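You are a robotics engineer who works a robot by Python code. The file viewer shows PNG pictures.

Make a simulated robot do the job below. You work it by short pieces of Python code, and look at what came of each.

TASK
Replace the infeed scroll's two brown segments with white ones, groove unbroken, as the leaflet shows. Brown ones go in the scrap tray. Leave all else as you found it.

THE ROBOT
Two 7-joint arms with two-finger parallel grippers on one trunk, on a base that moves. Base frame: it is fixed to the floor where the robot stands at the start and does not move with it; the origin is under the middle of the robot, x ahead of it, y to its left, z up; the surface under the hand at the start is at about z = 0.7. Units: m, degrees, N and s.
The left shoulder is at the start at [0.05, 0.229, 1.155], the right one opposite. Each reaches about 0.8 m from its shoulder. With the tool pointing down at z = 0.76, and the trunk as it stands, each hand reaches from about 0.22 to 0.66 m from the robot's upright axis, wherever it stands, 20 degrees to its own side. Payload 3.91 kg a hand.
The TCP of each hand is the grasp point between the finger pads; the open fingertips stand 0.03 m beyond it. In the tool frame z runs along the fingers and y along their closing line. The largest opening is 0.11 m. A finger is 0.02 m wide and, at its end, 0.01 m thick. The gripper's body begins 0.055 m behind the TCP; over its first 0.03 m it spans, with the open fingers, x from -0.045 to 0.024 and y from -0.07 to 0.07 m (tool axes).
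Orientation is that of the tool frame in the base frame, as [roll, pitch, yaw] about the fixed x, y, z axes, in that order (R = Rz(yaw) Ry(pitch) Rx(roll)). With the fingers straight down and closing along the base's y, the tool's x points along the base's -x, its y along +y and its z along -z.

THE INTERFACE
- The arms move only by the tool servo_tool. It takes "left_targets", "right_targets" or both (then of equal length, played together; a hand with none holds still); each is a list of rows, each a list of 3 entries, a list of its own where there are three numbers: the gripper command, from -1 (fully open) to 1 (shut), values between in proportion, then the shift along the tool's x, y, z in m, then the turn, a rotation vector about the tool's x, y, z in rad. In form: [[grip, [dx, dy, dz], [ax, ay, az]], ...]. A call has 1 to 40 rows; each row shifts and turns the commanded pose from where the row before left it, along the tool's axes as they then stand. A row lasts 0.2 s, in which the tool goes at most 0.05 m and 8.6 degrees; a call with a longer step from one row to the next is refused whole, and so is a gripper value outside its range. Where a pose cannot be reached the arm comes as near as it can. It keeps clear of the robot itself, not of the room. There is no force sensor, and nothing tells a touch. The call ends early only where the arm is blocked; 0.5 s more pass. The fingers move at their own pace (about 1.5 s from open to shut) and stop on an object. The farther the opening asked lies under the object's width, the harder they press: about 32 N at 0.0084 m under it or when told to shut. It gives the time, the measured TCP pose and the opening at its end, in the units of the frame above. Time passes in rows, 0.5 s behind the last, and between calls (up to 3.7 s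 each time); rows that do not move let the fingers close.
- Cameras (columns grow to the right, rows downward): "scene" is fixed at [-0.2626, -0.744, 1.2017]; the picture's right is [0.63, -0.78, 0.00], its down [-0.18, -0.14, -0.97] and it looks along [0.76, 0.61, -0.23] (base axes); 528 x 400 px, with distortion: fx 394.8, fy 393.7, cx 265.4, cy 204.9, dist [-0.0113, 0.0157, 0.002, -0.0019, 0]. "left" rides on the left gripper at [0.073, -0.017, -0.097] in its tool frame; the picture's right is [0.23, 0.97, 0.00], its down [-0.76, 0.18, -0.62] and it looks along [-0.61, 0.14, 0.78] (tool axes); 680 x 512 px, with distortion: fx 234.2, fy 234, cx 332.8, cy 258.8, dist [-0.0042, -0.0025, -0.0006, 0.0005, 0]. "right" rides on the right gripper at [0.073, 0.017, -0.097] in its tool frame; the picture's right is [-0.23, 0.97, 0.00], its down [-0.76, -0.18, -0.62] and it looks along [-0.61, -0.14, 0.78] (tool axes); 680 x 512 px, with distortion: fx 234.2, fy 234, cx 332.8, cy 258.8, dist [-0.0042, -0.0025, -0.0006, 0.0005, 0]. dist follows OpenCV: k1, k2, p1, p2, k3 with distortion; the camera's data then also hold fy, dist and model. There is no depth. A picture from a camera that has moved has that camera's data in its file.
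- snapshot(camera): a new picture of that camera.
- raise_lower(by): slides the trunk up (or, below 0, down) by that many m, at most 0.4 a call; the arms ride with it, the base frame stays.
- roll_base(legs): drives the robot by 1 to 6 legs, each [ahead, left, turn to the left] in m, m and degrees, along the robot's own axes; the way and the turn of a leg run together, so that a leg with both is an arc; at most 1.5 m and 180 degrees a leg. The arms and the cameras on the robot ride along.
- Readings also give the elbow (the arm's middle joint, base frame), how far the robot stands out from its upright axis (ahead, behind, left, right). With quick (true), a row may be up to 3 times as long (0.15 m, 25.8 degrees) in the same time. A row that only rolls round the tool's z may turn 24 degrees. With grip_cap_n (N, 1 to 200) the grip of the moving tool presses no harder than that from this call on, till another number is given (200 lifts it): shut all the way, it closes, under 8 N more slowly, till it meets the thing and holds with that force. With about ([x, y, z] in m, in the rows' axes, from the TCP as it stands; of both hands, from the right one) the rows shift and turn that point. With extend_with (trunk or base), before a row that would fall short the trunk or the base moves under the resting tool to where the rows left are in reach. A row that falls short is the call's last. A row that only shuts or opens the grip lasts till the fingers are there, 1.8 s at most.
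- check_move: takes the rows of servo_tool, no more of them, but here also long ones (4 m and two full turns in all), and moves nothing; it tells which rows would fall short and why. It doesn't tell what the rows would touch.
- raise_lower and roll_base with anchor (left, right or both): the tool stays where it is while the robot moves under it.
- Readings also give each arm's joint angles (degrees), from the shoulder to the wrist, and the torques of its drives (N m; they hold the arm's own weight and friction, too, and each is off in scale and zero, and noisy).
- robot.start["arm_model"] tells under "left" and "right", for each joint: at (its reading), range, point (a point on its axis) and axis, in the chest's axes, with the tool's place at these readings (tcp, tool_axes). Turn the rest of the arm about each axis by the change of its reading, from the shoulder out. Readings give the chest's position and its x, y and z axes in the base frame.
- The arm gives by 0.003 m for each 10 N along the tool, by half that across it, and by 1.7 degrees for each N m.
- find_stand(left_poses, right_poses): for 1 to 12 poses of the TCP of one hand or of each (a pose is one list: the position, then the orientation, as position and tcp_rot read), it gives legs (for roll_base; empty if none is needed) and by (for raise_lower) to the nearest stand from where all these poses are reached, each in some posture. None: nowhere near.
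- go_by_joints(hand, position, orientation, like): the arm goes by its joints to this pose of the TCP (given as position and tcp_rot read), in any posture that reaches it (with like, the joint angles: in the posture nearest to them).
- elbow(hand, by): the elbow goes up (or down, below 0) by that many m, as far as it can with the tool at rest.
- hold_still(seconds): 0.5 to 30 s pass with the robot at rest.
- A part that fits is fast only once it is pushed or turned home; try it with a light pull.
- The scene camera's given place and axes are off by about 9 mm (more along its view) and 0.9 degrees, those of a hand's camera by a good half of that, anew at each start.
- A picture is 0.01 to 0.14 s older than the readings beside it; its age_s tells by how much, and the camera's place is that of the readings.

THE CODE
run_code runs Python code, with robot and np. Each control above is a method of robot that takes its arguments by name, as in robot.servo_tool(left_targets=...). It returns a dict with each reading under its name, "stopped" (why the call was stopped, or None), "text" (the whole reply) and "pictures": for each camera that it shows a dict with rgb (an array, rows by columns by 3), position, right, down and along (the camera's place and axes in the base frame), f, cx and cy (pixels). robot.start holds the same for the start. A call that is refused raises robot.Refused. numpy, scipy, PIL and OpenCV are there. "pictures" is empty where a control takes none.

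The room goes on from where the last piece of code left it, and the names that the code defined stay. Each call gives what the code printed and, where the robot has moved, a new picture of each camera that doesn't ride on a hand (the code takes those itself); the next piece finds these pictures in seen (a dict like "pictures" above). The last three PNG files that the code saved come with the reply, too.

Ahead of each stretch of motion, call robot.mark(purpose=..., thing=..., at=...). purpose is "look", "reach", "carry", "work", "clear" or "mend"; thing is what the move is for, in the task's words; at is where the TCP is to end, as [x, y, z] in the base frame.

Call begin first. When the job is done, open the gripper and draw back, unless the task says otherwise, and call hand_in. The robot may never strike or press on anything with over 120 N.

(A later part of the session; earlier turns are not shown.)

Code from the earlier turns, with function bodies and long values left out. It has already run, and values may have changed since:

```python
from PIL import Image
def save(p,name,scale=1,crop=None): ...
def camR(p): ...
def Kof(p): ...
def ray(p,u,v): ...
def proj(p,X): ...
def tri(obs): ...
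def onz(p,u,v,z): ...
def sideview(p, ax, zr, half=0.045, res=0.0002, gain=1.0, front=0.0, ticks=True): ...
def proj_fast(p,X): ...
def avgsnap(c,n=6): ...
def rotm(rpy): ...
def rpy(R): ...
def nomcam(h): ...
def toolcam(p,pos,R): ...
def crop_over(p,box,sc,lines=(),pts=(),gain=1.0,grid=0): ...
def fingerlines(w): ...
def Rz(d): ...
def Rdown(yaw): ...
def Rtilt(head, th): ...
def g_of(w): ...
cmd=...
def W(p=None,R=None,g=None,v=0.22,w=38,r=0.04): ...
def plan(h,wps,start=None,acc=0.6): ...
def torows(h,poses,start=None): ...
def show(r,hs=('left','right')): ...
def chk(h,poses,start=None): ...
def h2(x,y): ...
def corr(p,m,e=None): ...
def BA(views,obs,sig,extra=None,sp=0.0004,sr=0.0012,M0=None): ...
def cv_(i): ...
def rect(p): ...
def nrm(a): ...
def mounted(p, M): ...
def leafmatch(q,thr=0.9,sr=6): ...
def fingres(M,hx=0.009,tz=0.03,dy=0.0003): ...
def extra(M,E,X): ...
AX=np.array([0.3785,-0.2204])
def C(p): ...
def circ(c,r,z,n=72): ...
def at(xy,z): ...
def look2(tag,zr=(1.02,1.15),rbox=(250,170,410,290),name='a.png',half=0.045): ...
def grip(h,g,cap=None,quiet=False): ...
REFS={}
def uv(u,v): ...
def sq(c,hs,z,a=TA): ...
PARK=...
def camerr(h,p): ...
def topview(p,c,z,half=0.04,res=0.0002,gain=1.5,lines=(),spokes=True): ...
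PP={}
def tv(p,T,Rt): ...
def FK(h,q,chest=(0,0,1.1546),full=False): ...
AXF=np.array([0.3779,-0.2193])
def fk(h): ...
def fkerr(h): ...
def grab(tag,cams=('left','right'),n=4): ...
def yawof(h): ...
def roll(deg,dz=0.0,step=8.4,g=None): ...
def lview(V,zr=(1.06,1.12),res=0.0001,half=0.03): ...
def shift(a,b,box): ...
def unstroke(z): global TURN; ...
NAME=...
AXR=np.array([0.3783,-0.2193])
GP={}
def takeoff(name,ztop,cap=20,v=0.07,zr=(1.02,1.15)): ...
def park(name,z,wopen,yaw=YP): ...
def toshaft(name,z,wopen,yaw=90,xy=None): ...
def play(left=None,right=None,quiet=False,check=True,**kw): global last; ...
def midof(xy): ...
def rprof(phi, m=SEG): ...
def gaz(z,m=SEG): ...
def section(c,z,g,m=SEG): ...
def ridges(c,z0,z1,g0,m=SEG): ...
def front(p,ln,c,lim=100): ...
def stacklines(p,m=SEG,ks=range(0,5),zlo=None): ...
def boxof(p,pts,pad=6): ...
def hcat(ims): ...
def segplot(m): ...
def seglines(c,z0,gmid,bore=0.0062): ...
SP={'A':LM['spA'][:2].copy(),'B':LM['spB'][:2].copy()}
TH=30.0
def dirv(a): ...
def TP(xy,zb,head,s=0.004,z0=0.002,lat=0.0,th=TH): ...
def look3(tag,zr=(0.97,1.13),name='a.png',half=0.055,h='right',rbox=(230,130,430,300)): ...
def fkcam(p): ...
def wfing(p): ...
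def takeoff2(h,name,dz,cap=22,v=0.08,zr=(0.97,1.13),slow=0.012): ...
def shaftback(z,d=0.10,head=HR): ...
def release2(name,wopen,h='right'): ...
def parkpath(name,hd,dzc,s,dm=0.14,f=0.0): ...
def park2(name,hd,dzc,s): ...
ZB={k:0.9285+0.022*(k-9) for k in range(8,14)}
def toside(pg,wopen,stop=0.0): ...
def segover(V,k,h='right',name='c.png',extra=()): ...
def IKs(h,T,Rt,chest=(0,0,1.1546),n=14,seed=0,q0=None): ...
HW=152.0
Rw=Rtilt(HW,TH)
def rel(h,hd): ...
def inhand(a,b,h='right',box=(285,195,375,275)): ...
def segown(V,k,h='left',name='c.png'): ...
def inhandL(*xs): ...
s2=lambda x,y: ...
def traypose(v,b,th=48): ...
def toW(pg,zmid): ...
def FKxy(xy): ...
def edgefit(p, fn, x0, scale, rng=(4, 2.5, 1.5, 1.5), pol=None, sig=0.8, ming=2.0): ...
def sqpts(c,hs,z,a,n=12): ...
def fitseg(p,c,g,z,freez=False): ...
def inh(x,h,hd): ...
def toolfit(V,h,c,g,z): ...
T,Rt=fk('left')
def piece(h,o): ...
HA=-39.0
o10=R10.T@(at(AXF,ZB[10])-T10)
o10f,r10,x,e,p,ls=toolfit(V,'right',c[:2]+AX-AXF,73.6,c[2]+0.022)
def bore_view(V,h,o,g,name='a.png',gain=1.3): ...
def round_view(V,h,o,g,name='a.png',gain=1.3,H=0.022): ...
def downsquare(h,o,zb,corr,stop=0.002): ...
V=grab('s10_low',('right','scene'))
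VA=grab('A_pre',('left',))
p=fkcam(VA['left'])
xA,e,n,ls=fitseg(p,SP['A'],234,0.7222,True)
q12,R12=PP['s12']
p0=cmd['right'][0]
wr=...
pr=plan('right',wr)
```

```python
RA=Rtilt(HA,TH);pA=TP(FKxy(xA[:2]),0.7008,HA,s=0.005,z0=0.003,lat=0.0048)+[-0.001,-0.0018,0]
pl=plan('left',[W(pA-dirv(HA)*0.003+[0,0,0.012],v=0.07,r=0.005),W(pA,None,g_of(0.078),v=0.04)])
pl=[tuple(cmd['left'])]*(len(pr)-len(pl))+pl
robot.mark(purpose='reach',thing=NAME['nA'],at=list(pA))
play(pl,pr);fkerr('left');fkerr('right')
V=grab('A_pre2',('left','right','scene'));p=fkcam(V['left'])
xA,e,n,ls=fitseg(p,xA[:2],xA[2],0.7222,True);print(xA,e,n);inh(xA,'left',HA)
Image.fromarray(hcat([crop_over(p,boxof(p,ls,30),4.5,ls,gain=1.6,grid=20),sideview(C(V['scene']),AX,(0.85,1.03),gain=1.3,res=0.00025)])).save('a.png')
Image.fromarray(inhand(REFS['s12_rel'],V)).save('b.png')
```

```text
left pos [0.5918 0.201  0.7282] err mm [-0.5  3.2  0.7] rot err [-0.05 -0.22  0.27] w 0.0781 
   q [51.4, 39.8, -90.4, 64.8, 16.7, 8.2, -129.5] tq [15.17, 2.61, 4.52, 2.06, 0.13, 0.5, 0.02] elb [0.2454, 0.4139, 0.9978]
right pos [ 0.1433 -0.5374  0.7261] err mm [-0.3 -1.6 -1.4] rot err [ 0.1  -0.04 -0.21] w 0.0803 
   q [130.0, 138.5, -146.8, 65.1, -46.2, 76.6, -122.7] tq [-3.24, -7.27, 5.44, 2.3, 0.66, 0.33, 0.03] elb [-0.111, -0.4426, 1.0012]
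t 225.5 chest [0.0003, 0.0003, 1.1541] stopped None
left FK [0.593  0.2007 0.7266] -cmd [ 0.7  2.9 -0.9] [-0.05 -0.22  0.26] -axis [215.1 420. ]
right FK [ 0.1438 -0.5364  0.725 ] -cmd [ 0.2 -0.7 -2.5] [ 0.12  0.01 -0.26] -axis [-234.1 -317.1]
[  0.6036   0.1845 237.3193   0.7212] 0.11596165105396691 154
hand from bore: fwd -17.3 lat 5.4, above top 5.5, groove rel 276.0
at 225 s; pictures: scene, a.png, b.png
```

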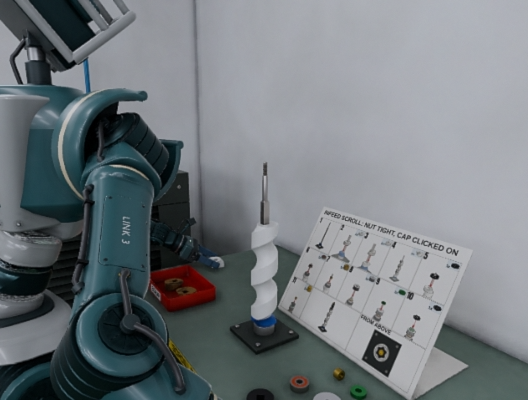

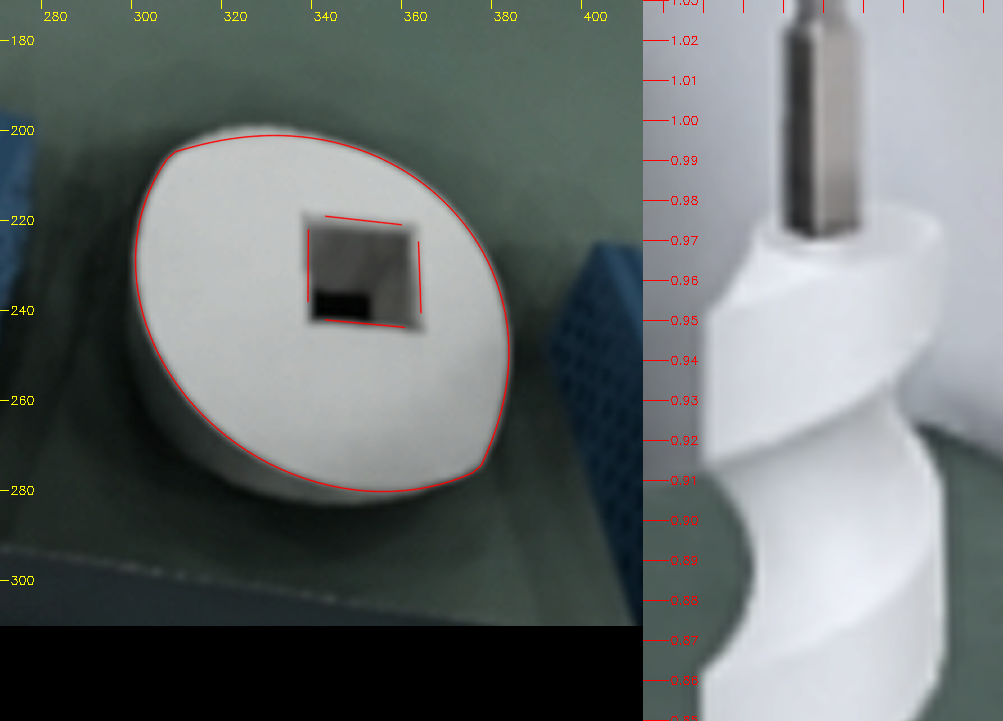

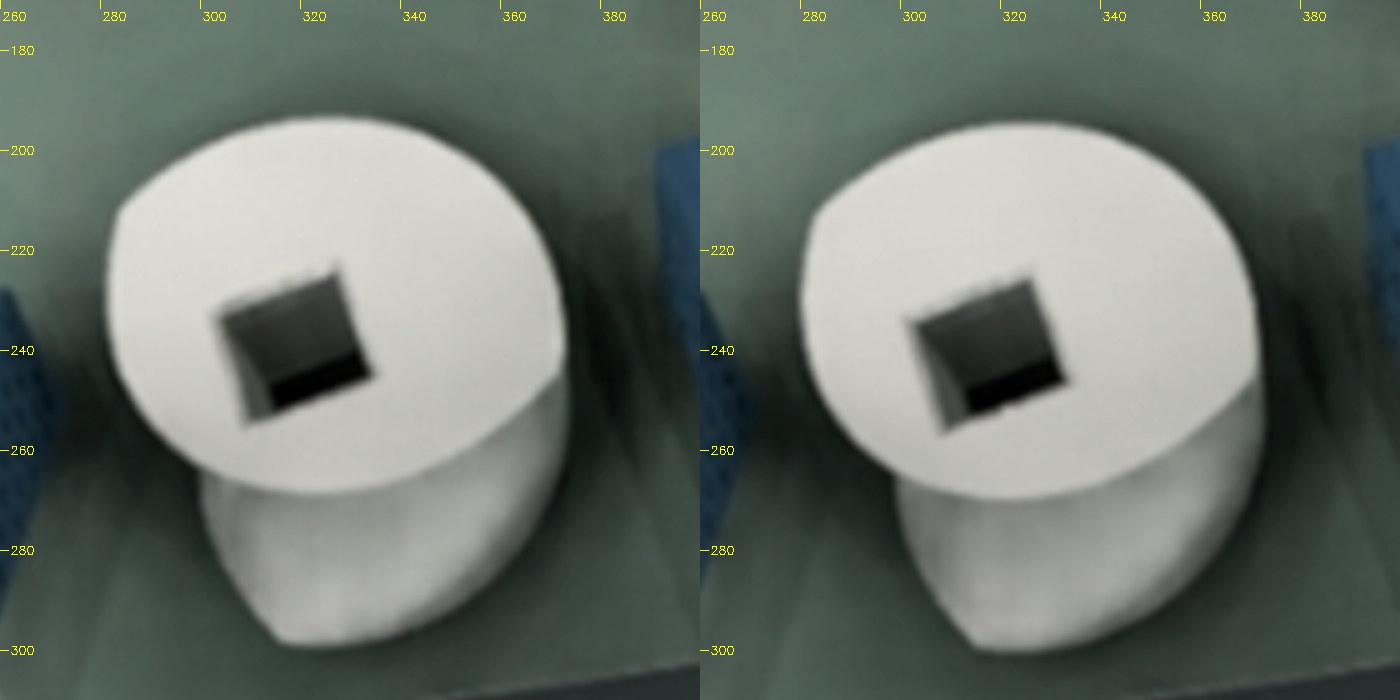

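```python
play([(cmd['left'][0]+dirv(HA)*0.0015-dirv(HA+90)*0.0005+[0,0,-0.0004],RA,g_of(0.066))],[(cmd['right'][0]+dirv(42+90)*0.0005,cmd['right'][1],g_of(0.066))],quiet=True)
play([(cmd['left'][0],RA,1.0)],[(cmd['right'][0],cmd['right'][1],1.0)],grip_cap_n=30)
V=grab('A_on',('left','right'));REFS['A_on']=V
oA,relA,x,e,p,ls=toolfit(V,'left',xA[:2],xA[2],xA[3]);print(oA,relA,x,e)
def borefit(p,x):
    fn=lambda y:sqpts(y[:2],y[3],x[3],y[2],20);y,e,n=edgefit(p,fn,[x[0],x[1],x[2],0.0074],np.array([.001,.001,1,.001]),rng=(2,1.5,1.2));return y,e
print('bore',borefit(p,x))
HI=163.6-relA;RI=Rtilt(HI,TH);print('insert heading',HI)
hov=at(AXF,1.121)-RI@oA+[0.002,0,0]
robot.mark(purpose='carry',thing=NAME['nA'],at=list(at(AXF,ZB[11])-RI@oA))
p0=cmd['left'][0]
pl=plan('left',[W(p0+[-0.01,0,0.07],v=0.1,r=0.04),W(hov-dirv(-112)*0.12+[0,0,0.008],Rtilt(HI+10,TH),r=0.07),W(hov,RI,v=0.12)])
play(pl);c=piece('left',oA)
V=grab('A_hover',('left','scene'))
o2,r2,x2,e2,p2,ls2=toolfit(V,'left',c[:2]+AX-AXF,163.6,c[2]+0.022);print(o2,r2,e2,borefit(p2,x2),x2)
Image.fromarray(hcat([crop_over(p2,(270,170,400,310),6,ls2+[sq(AX,0.007,ZB[11]),section(AX,ZB[11],gaz(ZB[11]))],gain=1.5),sideview(C(V['scene']),AX,(1.0,1.165),gain=1.3)])).save('a.png')
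```

```text
left pos [0.5935 0.1988 0.7266] err mm [ 0.4  2.4 -0.5] rot err [-0.05 -0.22  0.17] w 0.0491 
   q [51.3, 39.4, -90.2, 64.5, 16.6, 8.1, -129.6] tq [15.77, 2.75, 4.42, 2.18, 0.15, 0.52, 0.05] elb [0.2458, 0.4111, 1.0003]
right pos [ 0.1415 -0.5363  0.7259] err mm [-1.8 -0.9 -1.6] rot err [ 0.14 -0.01  0.17] w 0.0501 
   q [130.0, 138.3, -146.9, 64.8, -46.2, 76.9, -123.0] tq [-2.79, -7.44, 5.19, 2.11, 0.71, 0.42, 0.04] elb [-0.1088, -0.4404, 0.9982]
t 227.2 chest [0.0003, 0.0003, 1.154] stopped None
[-0.0158  0.0043  0.027 ] 273.4512546313716 [  0.6042   0.1843 234.7986   0.7209] 0.2138065371812014
bore (array([  0.6041,   0.1849, 237.0301,   0.0073]), 0.11031239252446534)
insert heading -109.85125463137163
left pos [ 0.3897 -0.2066  1.1464] err mm [ 0.5 -0.4 -1.8] rot err [-0.31 -0.26  0.16] w 0.0491 
   q [126.9, -2.6, -122.5, 80.5, 23.0, 42.6, -88.6] tq [15.53, 4.29, 3.84, -4.59, 0.59, 0.02, 0.1] elb [0.3021, 0.1975, 1.3347]
t 232.0 chest [0.0011, 0.0005, 1.1548] stopped None
piece off axis [ 3.  -0.5] bottom 1.1193 rot err [-0.33 -0.21  0.09] cmd z-FK z 1.7
[-0.0157  0.0043  0.0275] 273.6791402598332 0.19089982460820848 (array([  0.3818,  -0.2207, 166.7268,   0.0073]), 0.18807478134432878) [  0.3814  -0.2212 164.0985   1.1411]
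at 232 s; pictures: scene, a.png
```

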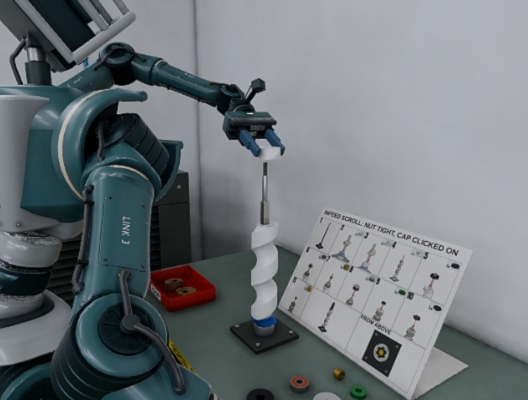

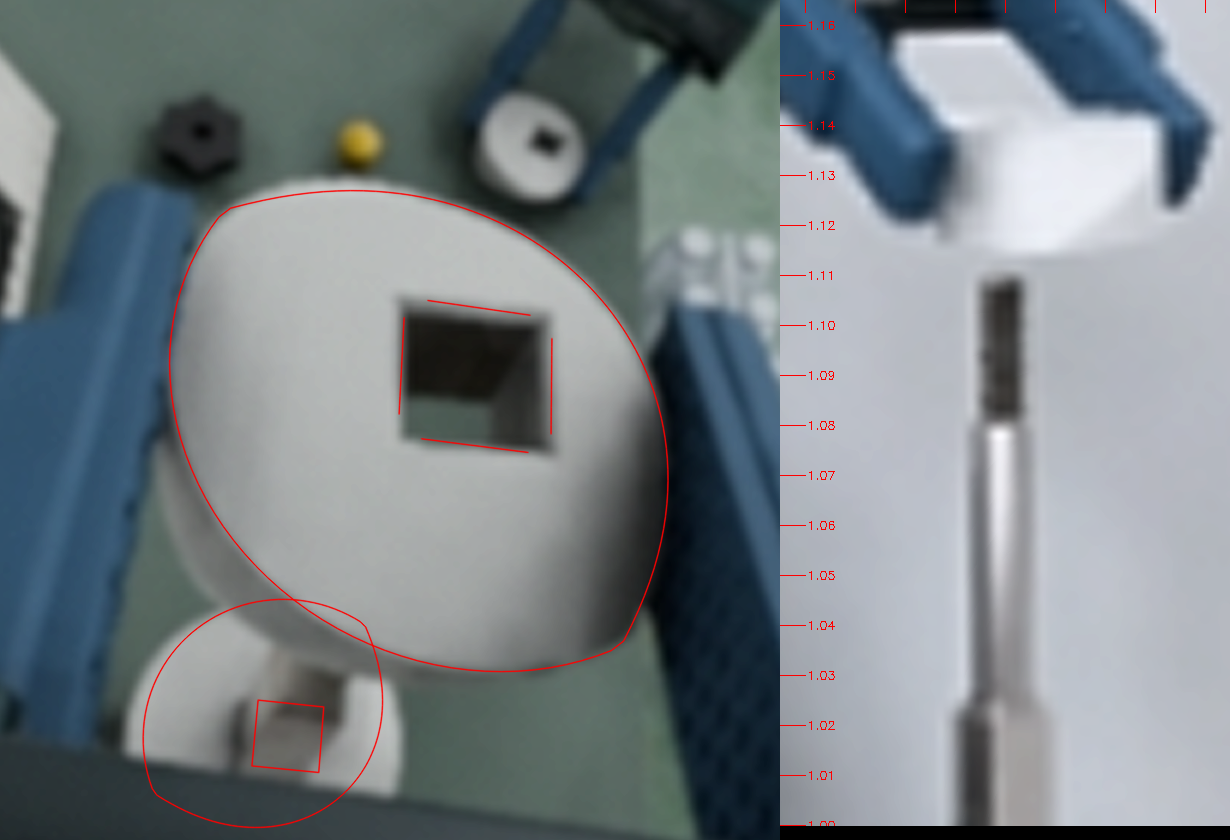

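```python
relA=276.2;HI=163.6-relA;RI=Rtilt(HI,TH);oA=oA+Rt.T@np.zeros(3)
newp=cmd['left'][0]+cmd['left'][1]@oA-RI@oA+[-0.003,0.0014,-0.005]
play(plan('left',[W(newp,RI,v=0.02)]));c=piece('left',oA)
d=AXF+[0,0.0005]-c[:2];assert np.linalg.norm(d)<0.0022
play(plan('left',[W(cmd['left'][0]+np.r_[d*0.5,1.087-c[2]],v=0.035)]));c=piece('left',oA)
def bore_view(V,h,o,g,name='a.png',gain=1.3,box=(300,180,400,280),H=0.022):
    T,Rt=V[h]['fk'];c=T+Rt@o;p=fkcam(V[h]);cc=c[:2]+AX-AXF
    ls=[circ(cc,.0045,1.1095),sq(cc,0.0076,c[2]+H,g)]
    Image.fromarray(hcat([crop_over(p,box,8,ls,gain=gain,grid=10),sideview(C(V['scene']),AX,(0.98,1.14),gain=1.3)])).save(name)
V=grab('A_stud',('left','scene'));bore_view(V,'left',oA,163.6,gain=1.6)
```

```text
left pos [ 0.3853 -0.2052  1.1427] err mm [-1.5  0.  -0.5] rot err [-0.19 -0.19  0.23] w 0.0491 
   q [125.8, -2.7, -122.3, 79.6, 21.9, 45.1, -89.6] tq [15.8, 4.08, 4.4, -4.67, 0.55, 0.04, 0.03] elb [0.3054, 0.1997, 1.3281]
t 232.7 chest [0.0012, 0.0005, 1.1548] stopped None
piece off axis [-0.6  2.4] bottom 1.1152 rot err [-0.26 -0.16  0.2 ] cmd z-FK z 0.8
left pos [ 0.3857 -0.2051  1.1126] err mm [-1.5  1.1 -2.4] rot err [-0.19 -0.19  0.23] w 0.0491 
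   q [123.2, -3.3, -123.8, 80.7, 23.1, 42.9, -93.4] tq [16.78, 3.07, 4.21, -4.02, 0.55, 0.03, 0.11] elb [0.3142, 0.1942, 1.3157]
t 234.1 chest [0.001, 0.0004, 1.155] stopped None
piece off axis [-0.2  2. ] bottom 1.0863 rot err [-0.24 -0.12  0.27] cmd z-FK z 1.5
at 234 s; pictures: scene, a.png
```

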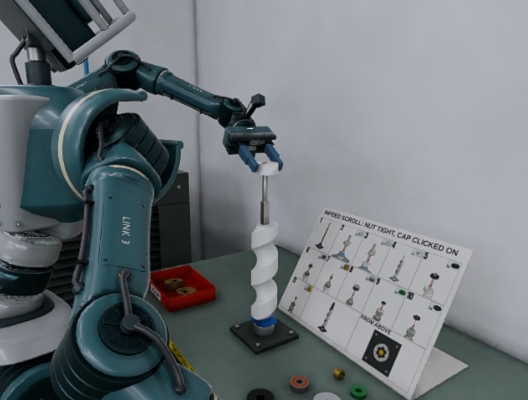

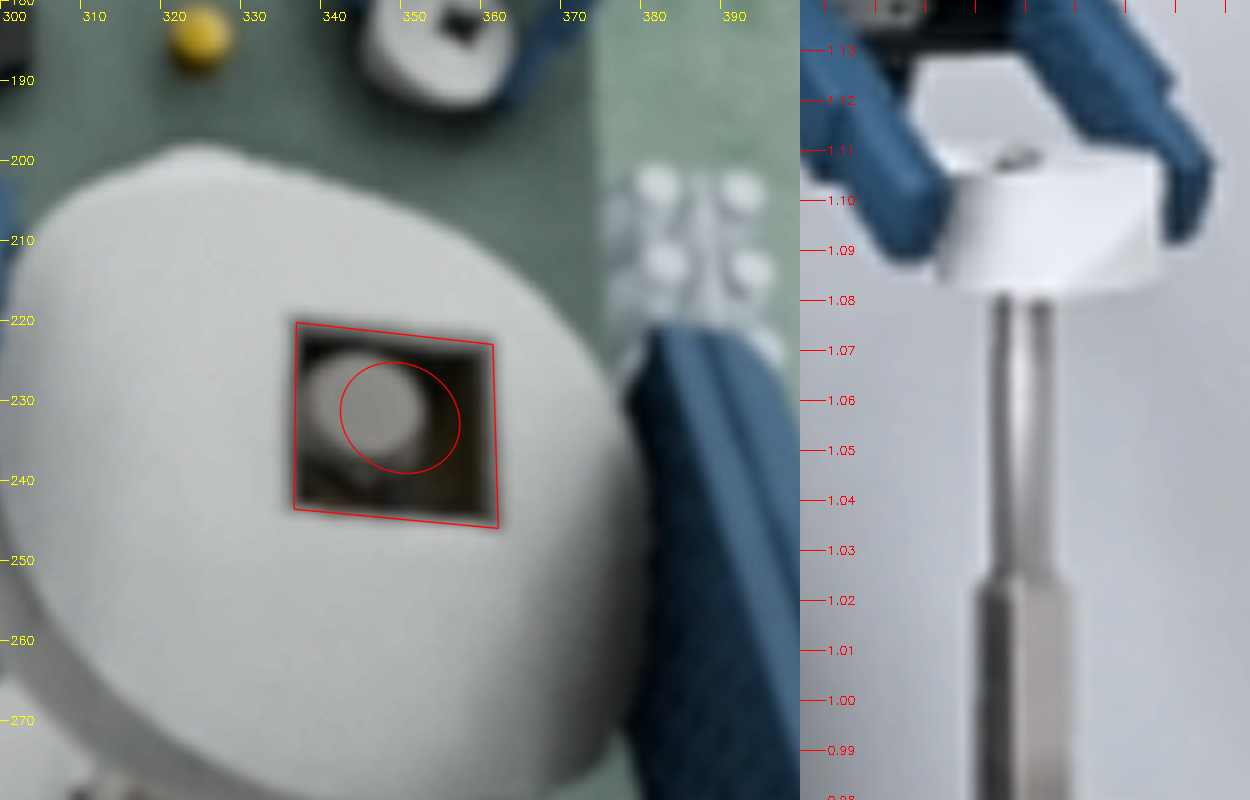

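```python
robot.mark(purpose='work',thing=NAME['nA'],at=list(at(AXF,ZB[11])-RI@oA))
p=cmd['left'][0]+dirv(HI+90)*0.0019+dirv(HI)*0.0005
play(plan('left',[W(p+[0,0,-0.001],v=0.012,r=0.0005),W(p+[0,0,-0.014],v=0.025),W(p+[0,0,-0.053],v=0.06)]));c=piece('left',oA)
def round_view(V,h,o,g,name='a.png',gain=1.3,H=0.022,box=(275,155,385,275)):
    T,Rt=V[h]['fk'];c=T+Rt@o;p=fkcam(V[h]);cc=c[:2]+AX-AXF
    ls=[circ(cc,.006,1.081),circ(cc,.006,c[2]+H),sq(cc,0.0076,c[2]+H,g),circ(cc,.0045,1.1095)]
    Image.fromarray(hcat([crop_over(p,box,7,ls,gain=gain,grid=10),sideview(C(V['scene']),AX,(0.92,1.08),gain=1.3)])).save(name)
V=grab('A_round',('left','scene'));round_view(V,'left',oA,163.6,gain=1.6,box=(305,155,415,275))
```

```text
left pos [ 0.3884 -0.208   1.0624] err mm [-0.3 -0.6  0.4] rot err [-0.19 -0.19  0.23] w 0.0491 
   q [116.3, -3.6, -124.2, 81.1, 20.6, 39.1, -97.3] tq [17.39, 2.96, 4.47, -3.32, 0.46, 0.15, 0.12] elb [0.3297, 0.1935, 1.2801]
t 235.8 chest [0.0011, 0.0005, 1.155] stopped None
piece off axis [0.9 1. ] bottom 1.0349 rot err [-0.33 -0.09  0.21] cmd z-FK z -0.1
at 236 s; pictures: scene, a.png
```

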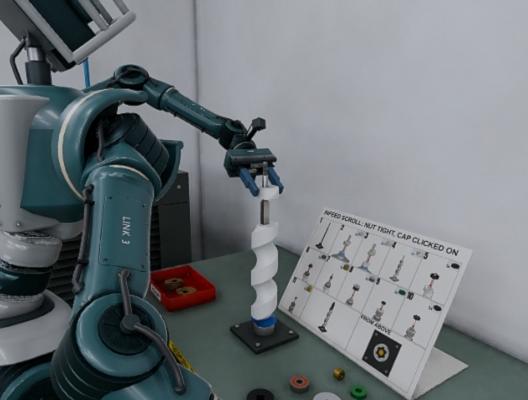

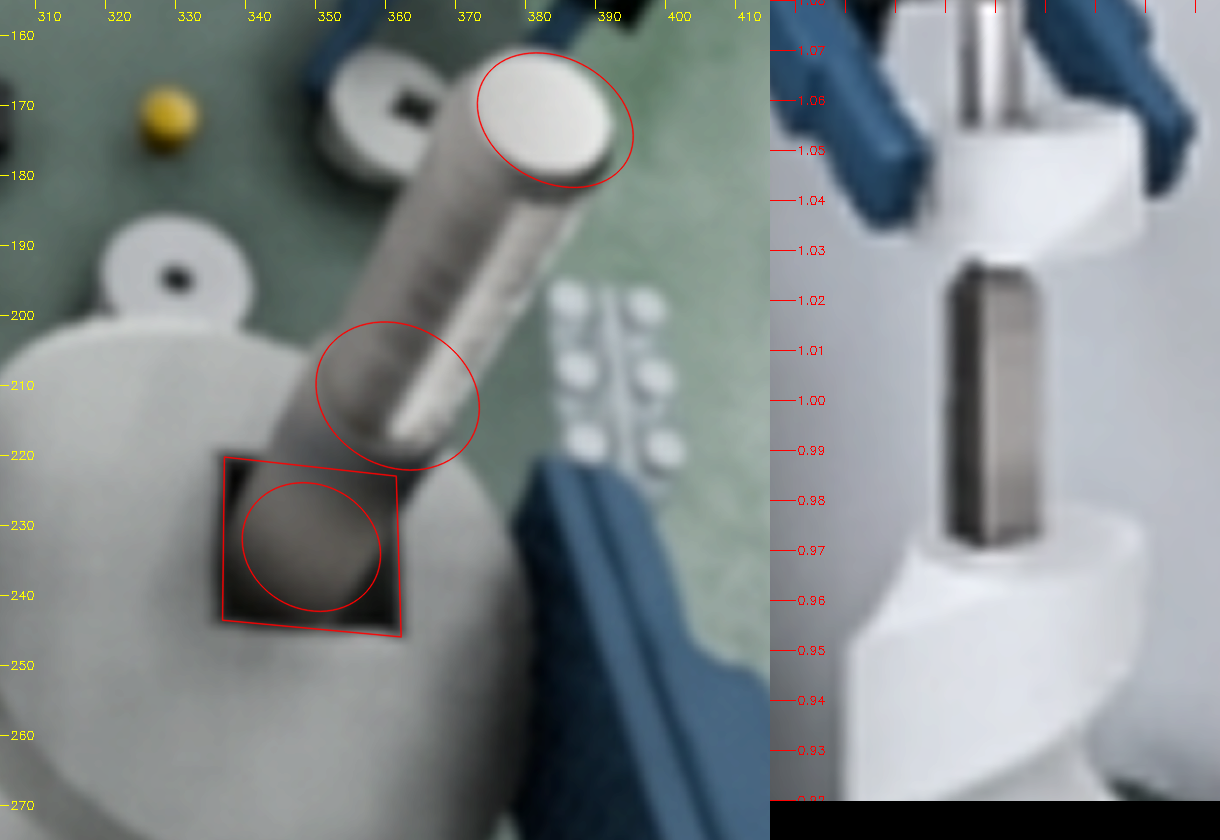

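```python
c=downsquare('left',oA,ZB[11],dirv(HI+90)*0.0003+dirv(HI)*0.0002)
V=grab('A_low',('left','scene'))
Image.fromarray(hcat([inhandL(REFS['A_on'],V),sideview(C(V['scene']),AX,(0.90,1.03),gain=1.3)])).save('a.png')
```

```text
piece off axis [1.7 1. ] bottom 1.0157 rot err [-0.29 -0.18  0.17] cmd z-FK z 1.1
left pos [ 0.388  -0.2063  1.0006] err mm [-0.9  1.4 -2.2] rot err [-0.19 -0.19  0.23] w 0.0491 
   q [108.7, -5.0, -126.4, 79.5, 20.3, 36.3, -103.3] tq [16.72, 1.9, 4.61, -3.18, 0.43, 0.11, 0.01] elb [0.346, 0.185, 1.2419]
t 238.8 chest [0.0011, 0.0005, 1.1548] stopped None
piece off axis [2.1 0.3] bottom 0.9740 rot err [-0.27 -0.09  0.21] cmd z-FK z 1.6
at 239 s; pictures: scene, a.png
```

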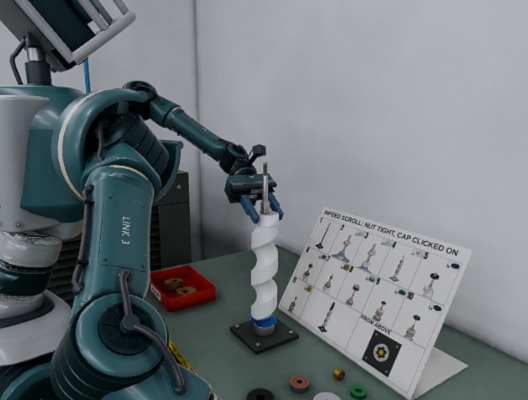

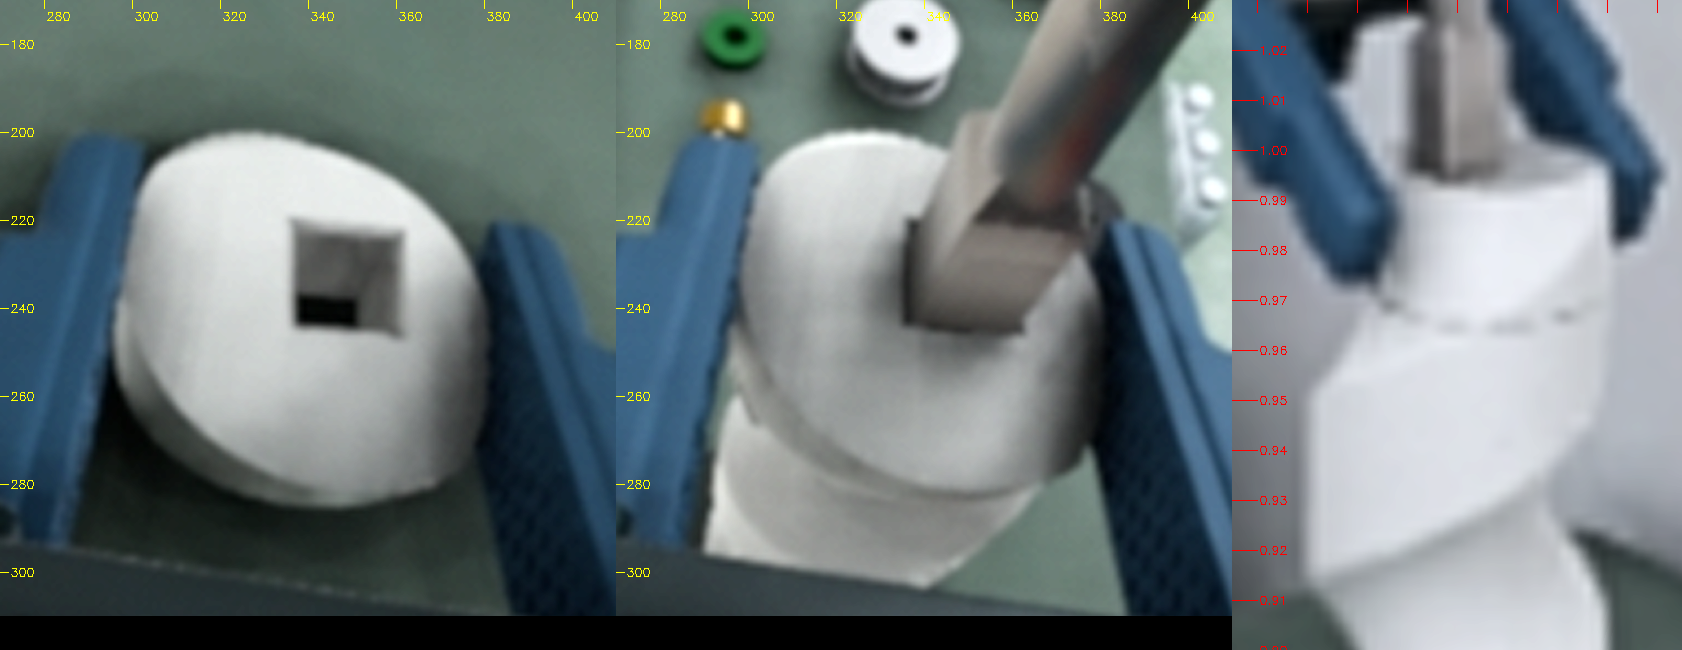

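```python
play(plan('left',[W(cmd['left'][0]+[0,0,-0.0038],v=0.015)]));c=piece('left',oA)
STAND=(np.array([0.365,-0.075,1.06]),Rtilt(-85,10))
robot.mark(purpose='clear',thing=NAME['nA'],at=list(STAND[0]))
grip('left',g_of(0.082),quiet=True)
o12,r12,x,e,p,ls=toolfit(REFS['A_on'],'right',PARK['s12']+AX-AXF,42+101.6,0.7215);b=borefit(p,x);print(o12,r12,x,e,b)
T12,R12_=REFS['s12_on']['right']['fk'];print('at pick',R12_.T@(at(AXF,ZB[12])-T12))
o0,r0,x0_,e0,p0_,_=toolfit(REFS['s12_off'],'right',AX,253.6,1.1445);print('at pick fit',o0,r0,borefit(p0_,x0_))
p0=cmd['left'][0]
pl=plan('left',[W(p0-dirv(HI)*0.035+[0,0,0.005],v=0.08,r=0.015),W(STAND[0],STAND[1],v=0.14)])
hov=at(AXF,1.122)-Rw@o12+[0.0005,0.0015,0]
pr=plan('right',[W(cmd['right'][0]+[0,0,0.08],v=0.12,r=0.05),W([0.365,-0.36,1.155],Rtilt(115,TH),r=0.07),W(hov,Rw,v=0.13)])
robot.mark(purpose='carry',thing=NAME['s12'],at=list(GP['s12'][0]))
play(pl,pr);c=piece('right',o12)
V=look3('s12_hover',(0.98,1.15),name='a.png',rbox=(250,170,410,320))
```

```text
left pos [ 0.3882 -0.2058  1.0011] err mm [-0.7  1.9  2.1] rot err [-0.26 -0.11  0.25] w 0.0491 
   q [108.5, -5.0, -126.4, 79.4, 20.2, 36.3, -103.4] tq [14.58, 1.83, 3.27, -2.35, 0.08, -0.03, -0.04] elb [0.3437, 0.1839, 1.2401]
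t 239.3 chest [0.0009, 0.0006, 1.1548] stopped None
piece off axis [2.1 0.4] bottom 0.9729 rot err [-0.31 -0.11  0.19] cmd z-FK z -1.1
[-0.0156 -0.0048  0.0265] 100.50613879568022 [  0.1514  -0.5243 142.6249   0.7201] 0.2046382186572529 (array([  0.1514,  -0.5247, 142.3286,   0.0071]), 0.09822931902120421)
at pick [-0.0164 -0.0046  0.0253]
at pick fit [-0.0158 -0.0049  0.0255] 100.55788492998343 (array([  0.3772,  -0.2204, 253.525 ,   0.0078]), 0.0930962349349095)
left pos [ 0.3636 -0.0759  1.0601] err mm [-1.4 -0.9  0.1] rot err [ 0.11 -0.18 -0.02] w 0.082 
   q [88.9, 38.1, -101.3, 123.3, 21.5, -1.2, -118.9] tq [14.44, 0.47, 5.38, 1.17, 0.09, 0.5, 0.06] elb [0.3045, 0.4059, 1.1462]
right pos [ 0.393  -0.2226  1.1469] err mm [-1.1 -2.  -1.9] rot err [0.13 0.04 0.23] w 0.05 
   q [119.8, 42.0, -122.7, 77.7, -13.6, 115.2, -114.2] tq [13.13, -2.2, 6.53, -1.63, 0.72, 0.23, 0.08] elb [0.2638, -0.4228, 1.2641]
t 244.6 chest [0.001, 0.0003, 1.1543] stopped None
piece off axis [-0.1  0.8] bottom 1.1193 rot err [ 0.06 -0.12 -0.  ] cmd z-FK z 2.7
at 245 s; pictures: scene, a.png
```

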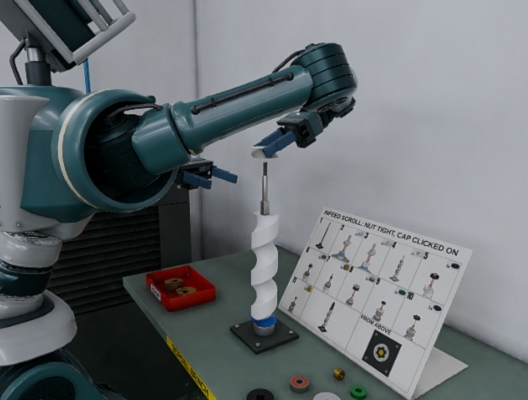

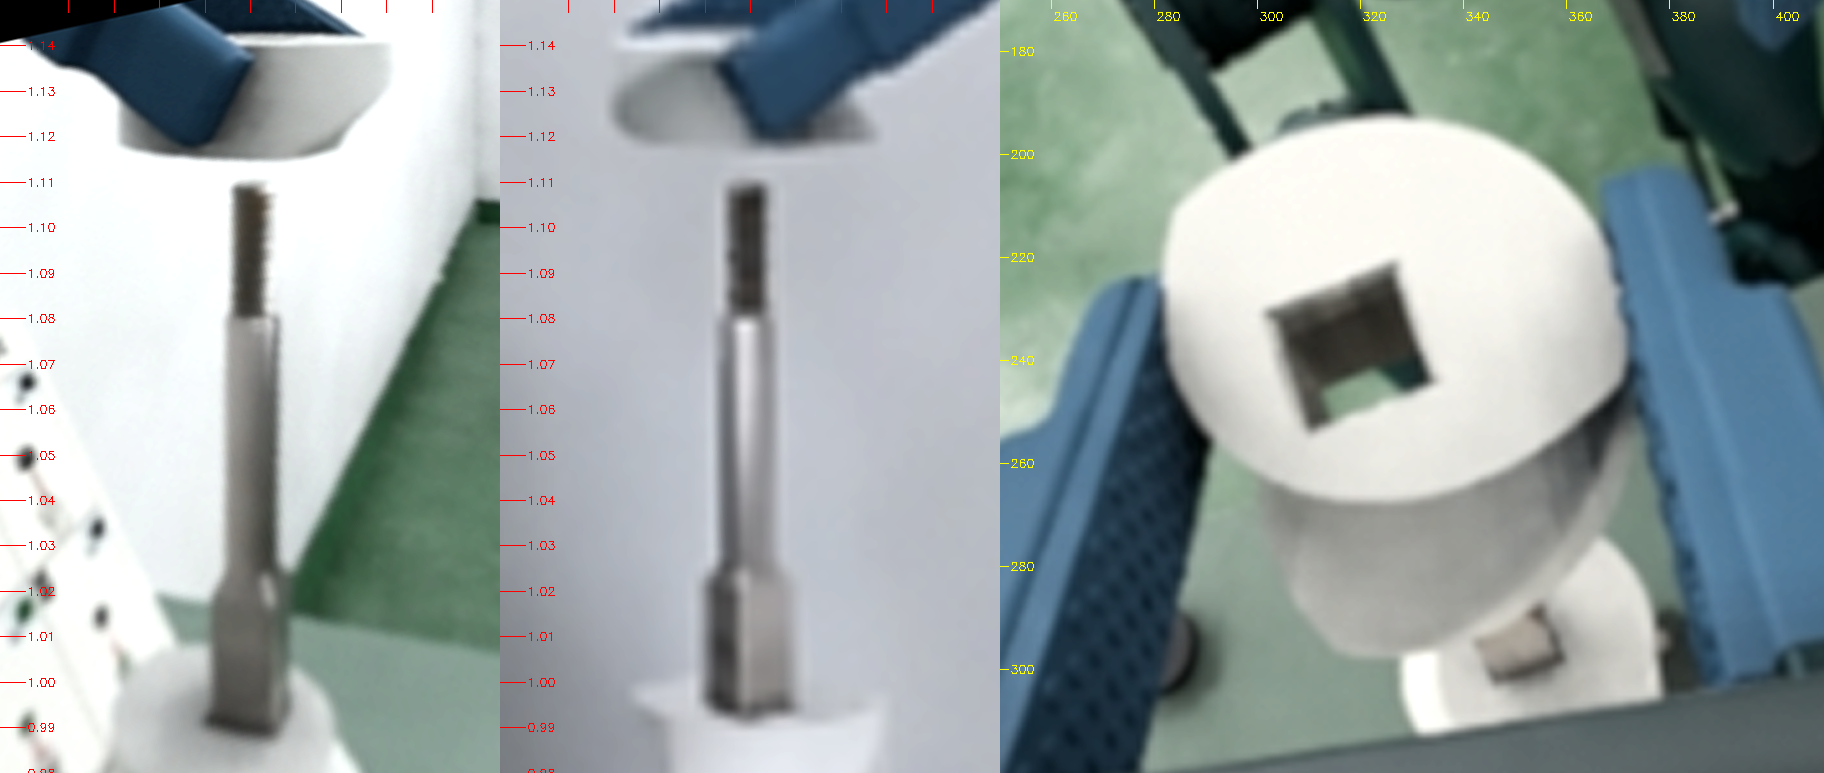

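```python
robot.mark(purpose='work',thing=NAME['s12'],at=list(GP['s12'][0]))
play(right=plan('right',[W(cmd['right'][0]+[0.0005,0,1.0875-c[2]],v=0.04)]));c=piece('right',o12)
V=grab('s12_stud',('right','scene'));bore_view(V,'right',o12,253.6,box=(270,185,370,285))
```

```text
right pos [ 0.3926 -0.2221  1.1158] err mm [-2.  -1.5 -1.2] rot err [ 0.09 -0.05 -0.17] w 0.05 
   q [117.4, 42.4, -124.1, 79.1, -15.8, 112.4, -117.1] tq [13.05, -1.95, 6.51, -1.97, 0.7, 0.35, 0.01] elb [0.2672, -0.4271, 1.2536]
t 245.7 chest [0.0011, 0.0005, 1.1547] stopped None
piece off axis [-0.1  0.7] bottom 1.0894 rot err [ 0.08 -0.09 -0.  ] cmd z-FK z 0.8
at 246 s; pictures: scene, a.png
```

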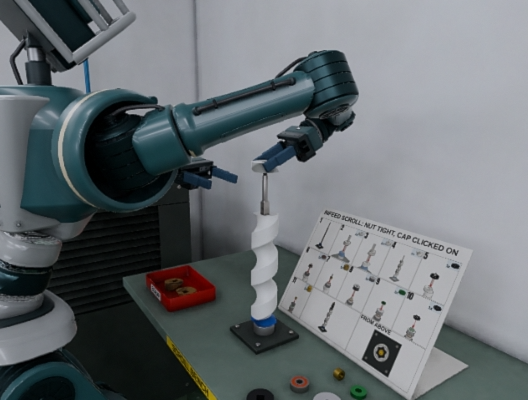

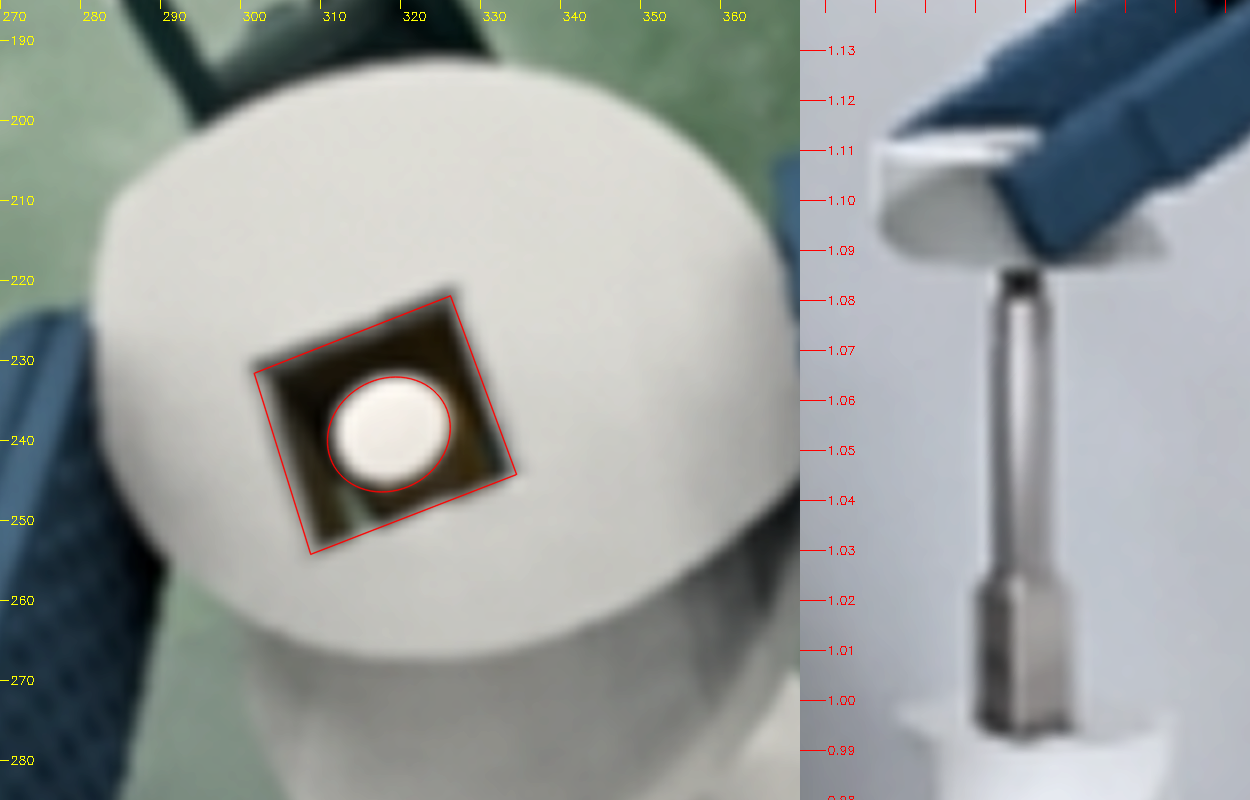

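```python
p=cmd['right'][0]
play(right=plan('right',[W(p+[0,0,-0.014],v=0.03),W(p-dirv(HW+90)*0.0006+[0,0,-0.055],v=0.06)]),quiet=True);c=piece('right',o12)
V=grab('s12_round',('right','scene'));round_view(V,'right',o12,253.6,box=(260,155,370,275),name='b.png')
assert np.linalg.norm(c[:2]-AXF-[-0.0001,0.0007])<0.0018
c=downsquare('right',o12,ZB[12],np.zeros(3))
V=look3('s12_low',(0.92,1.08),name='a.png',rbox=(250,170,410,320))
```

```text
piece off axis [0.4 0.9] bottom 1.0352 rot err [ 0.06 -0.01 -0.09] cmd z-FK z 0.0
piece off axis [0.1 0.4] bottom 1.0166 rot err [ 0.08 -0.06 -0.09] cmd z-FK z 0.5
right pos [ 0.3934 -0.2221  1.0216] err mm [-1.5 -2.  -2.2] rot err [ 0.09 -0.05 -0.17] w 0.05 
   q [107.4, 42.2, -125.6, 79.4, -22.5, 104.8, -124.6] tq [14.02, -1.51, 6.37, -1.12, 0.72, 0.41, 0.04] elb [0.2825, -0.4266, 1.2149]
t 249.7 chest [-0.0, -0.0004, 1.1549] stopped None
piece off axis [ 0.  -0.3] bottom 0.9962 rot err [ 0.11 -0.15 -0.14] cmd z-FK z 0.8
at 250 s; pictures: scene, b.png, a.png
```

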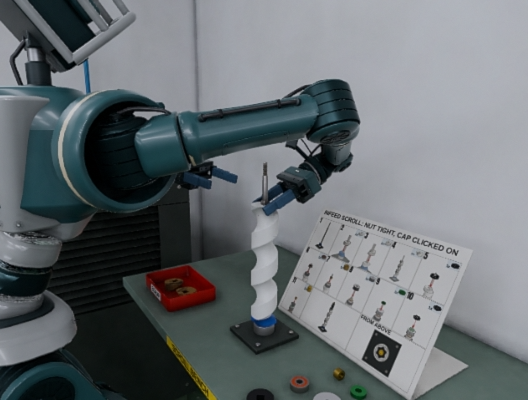

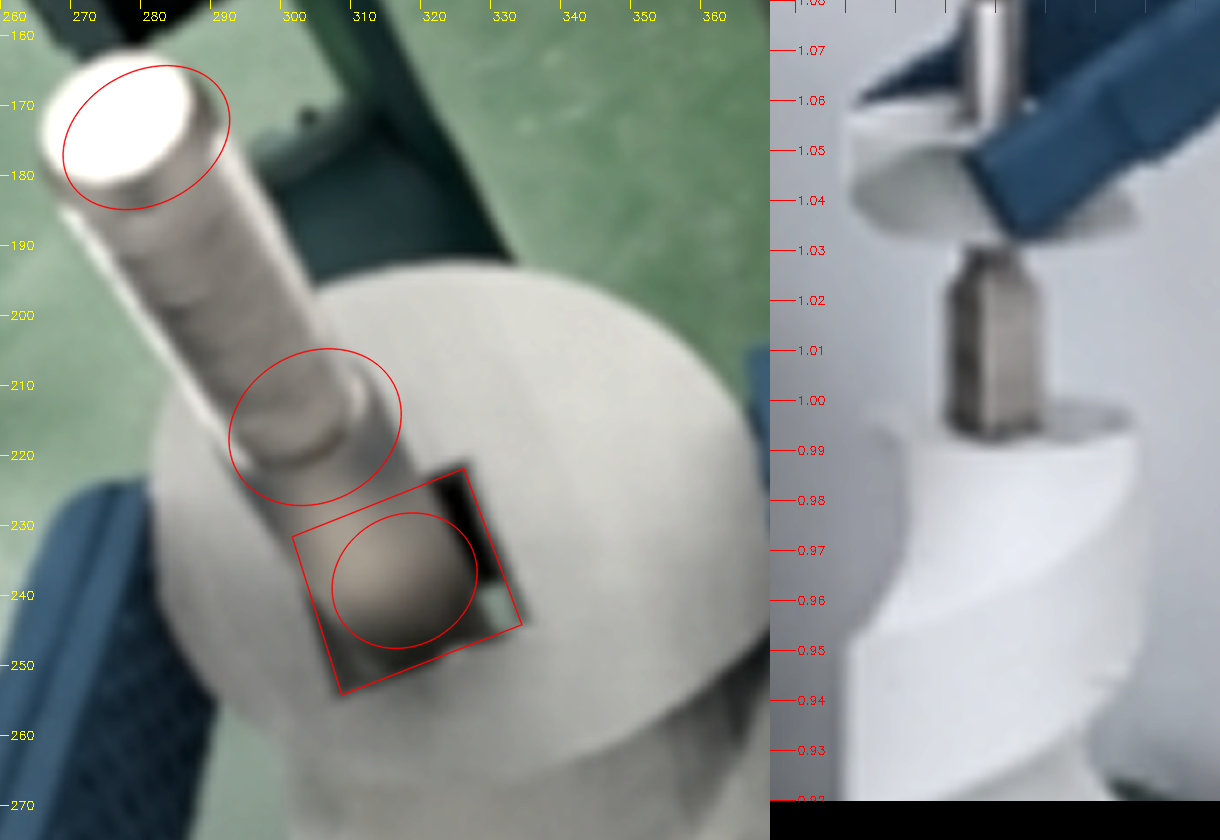

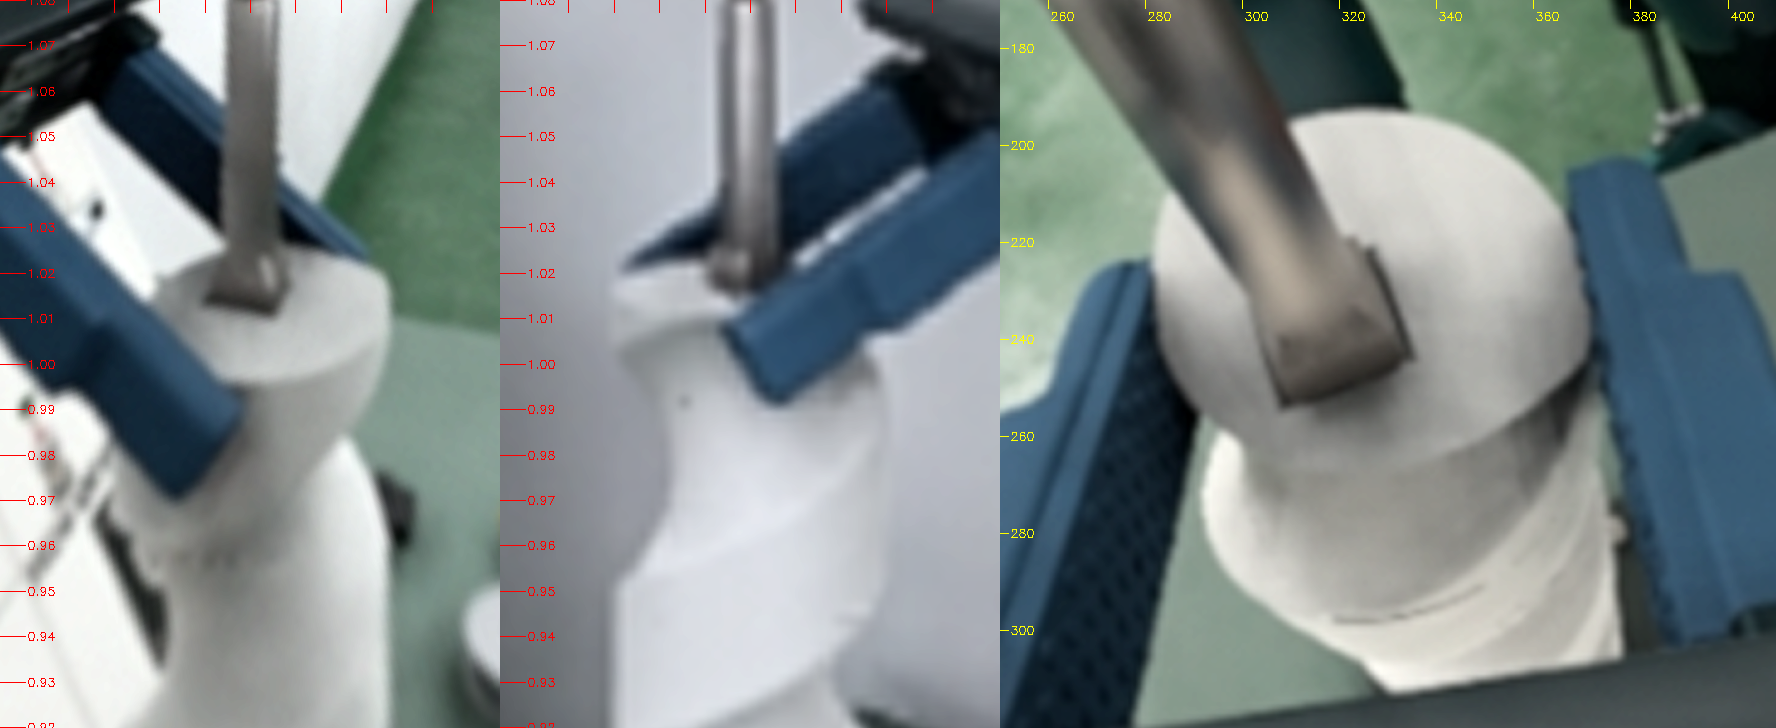

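```python
robot.mark(purpose='work',thing='top white segment',at=list(cmd['right'][0]+[0,0,-0.0036]))
T0,_=fk('right')
play(right=plan('right',[W(cmd['right'][0]+[0,0,-0.0036],v=0.015)]))
T1,_=fkerr('right');print(T0,T1)
V=look3('s12_pressed',(0.93,1.06))
print(np.degrees(np.arctan2(cmd['right'][1][1,2],cmd['right'][1][0,2])))
```

```text
right pos [ 0.3934 -0.2221  1.0213] err mm [-1.5 -2.   1.1] rot err [ 0.13 -0.07 -0.16] w 0.0501 
   q [107.2, 42.1, -125.5, 79.2, -22.5, 104.9, -124.7] tq [10.79, -2.12, 4.79, -1.23, -0.09, -0.35, -0.04] elb [0.2855, -0.4238, 1.2126]
t 250.2 chest [-0.0004, -0.0002, 1.155] stopped None
right FK [ 0.3935 -0.2222  1.0225] -cmd [-1.4 -2.1  2.3] [ 0.19 -0.07 -0.08] -axis [15.6 -2.9]
[ 0.3935 -0.2225  1.023 ] [ 0.3935 -0.2222  1.0225]
152.0
at 250 s; pictures: scene, a.png
```

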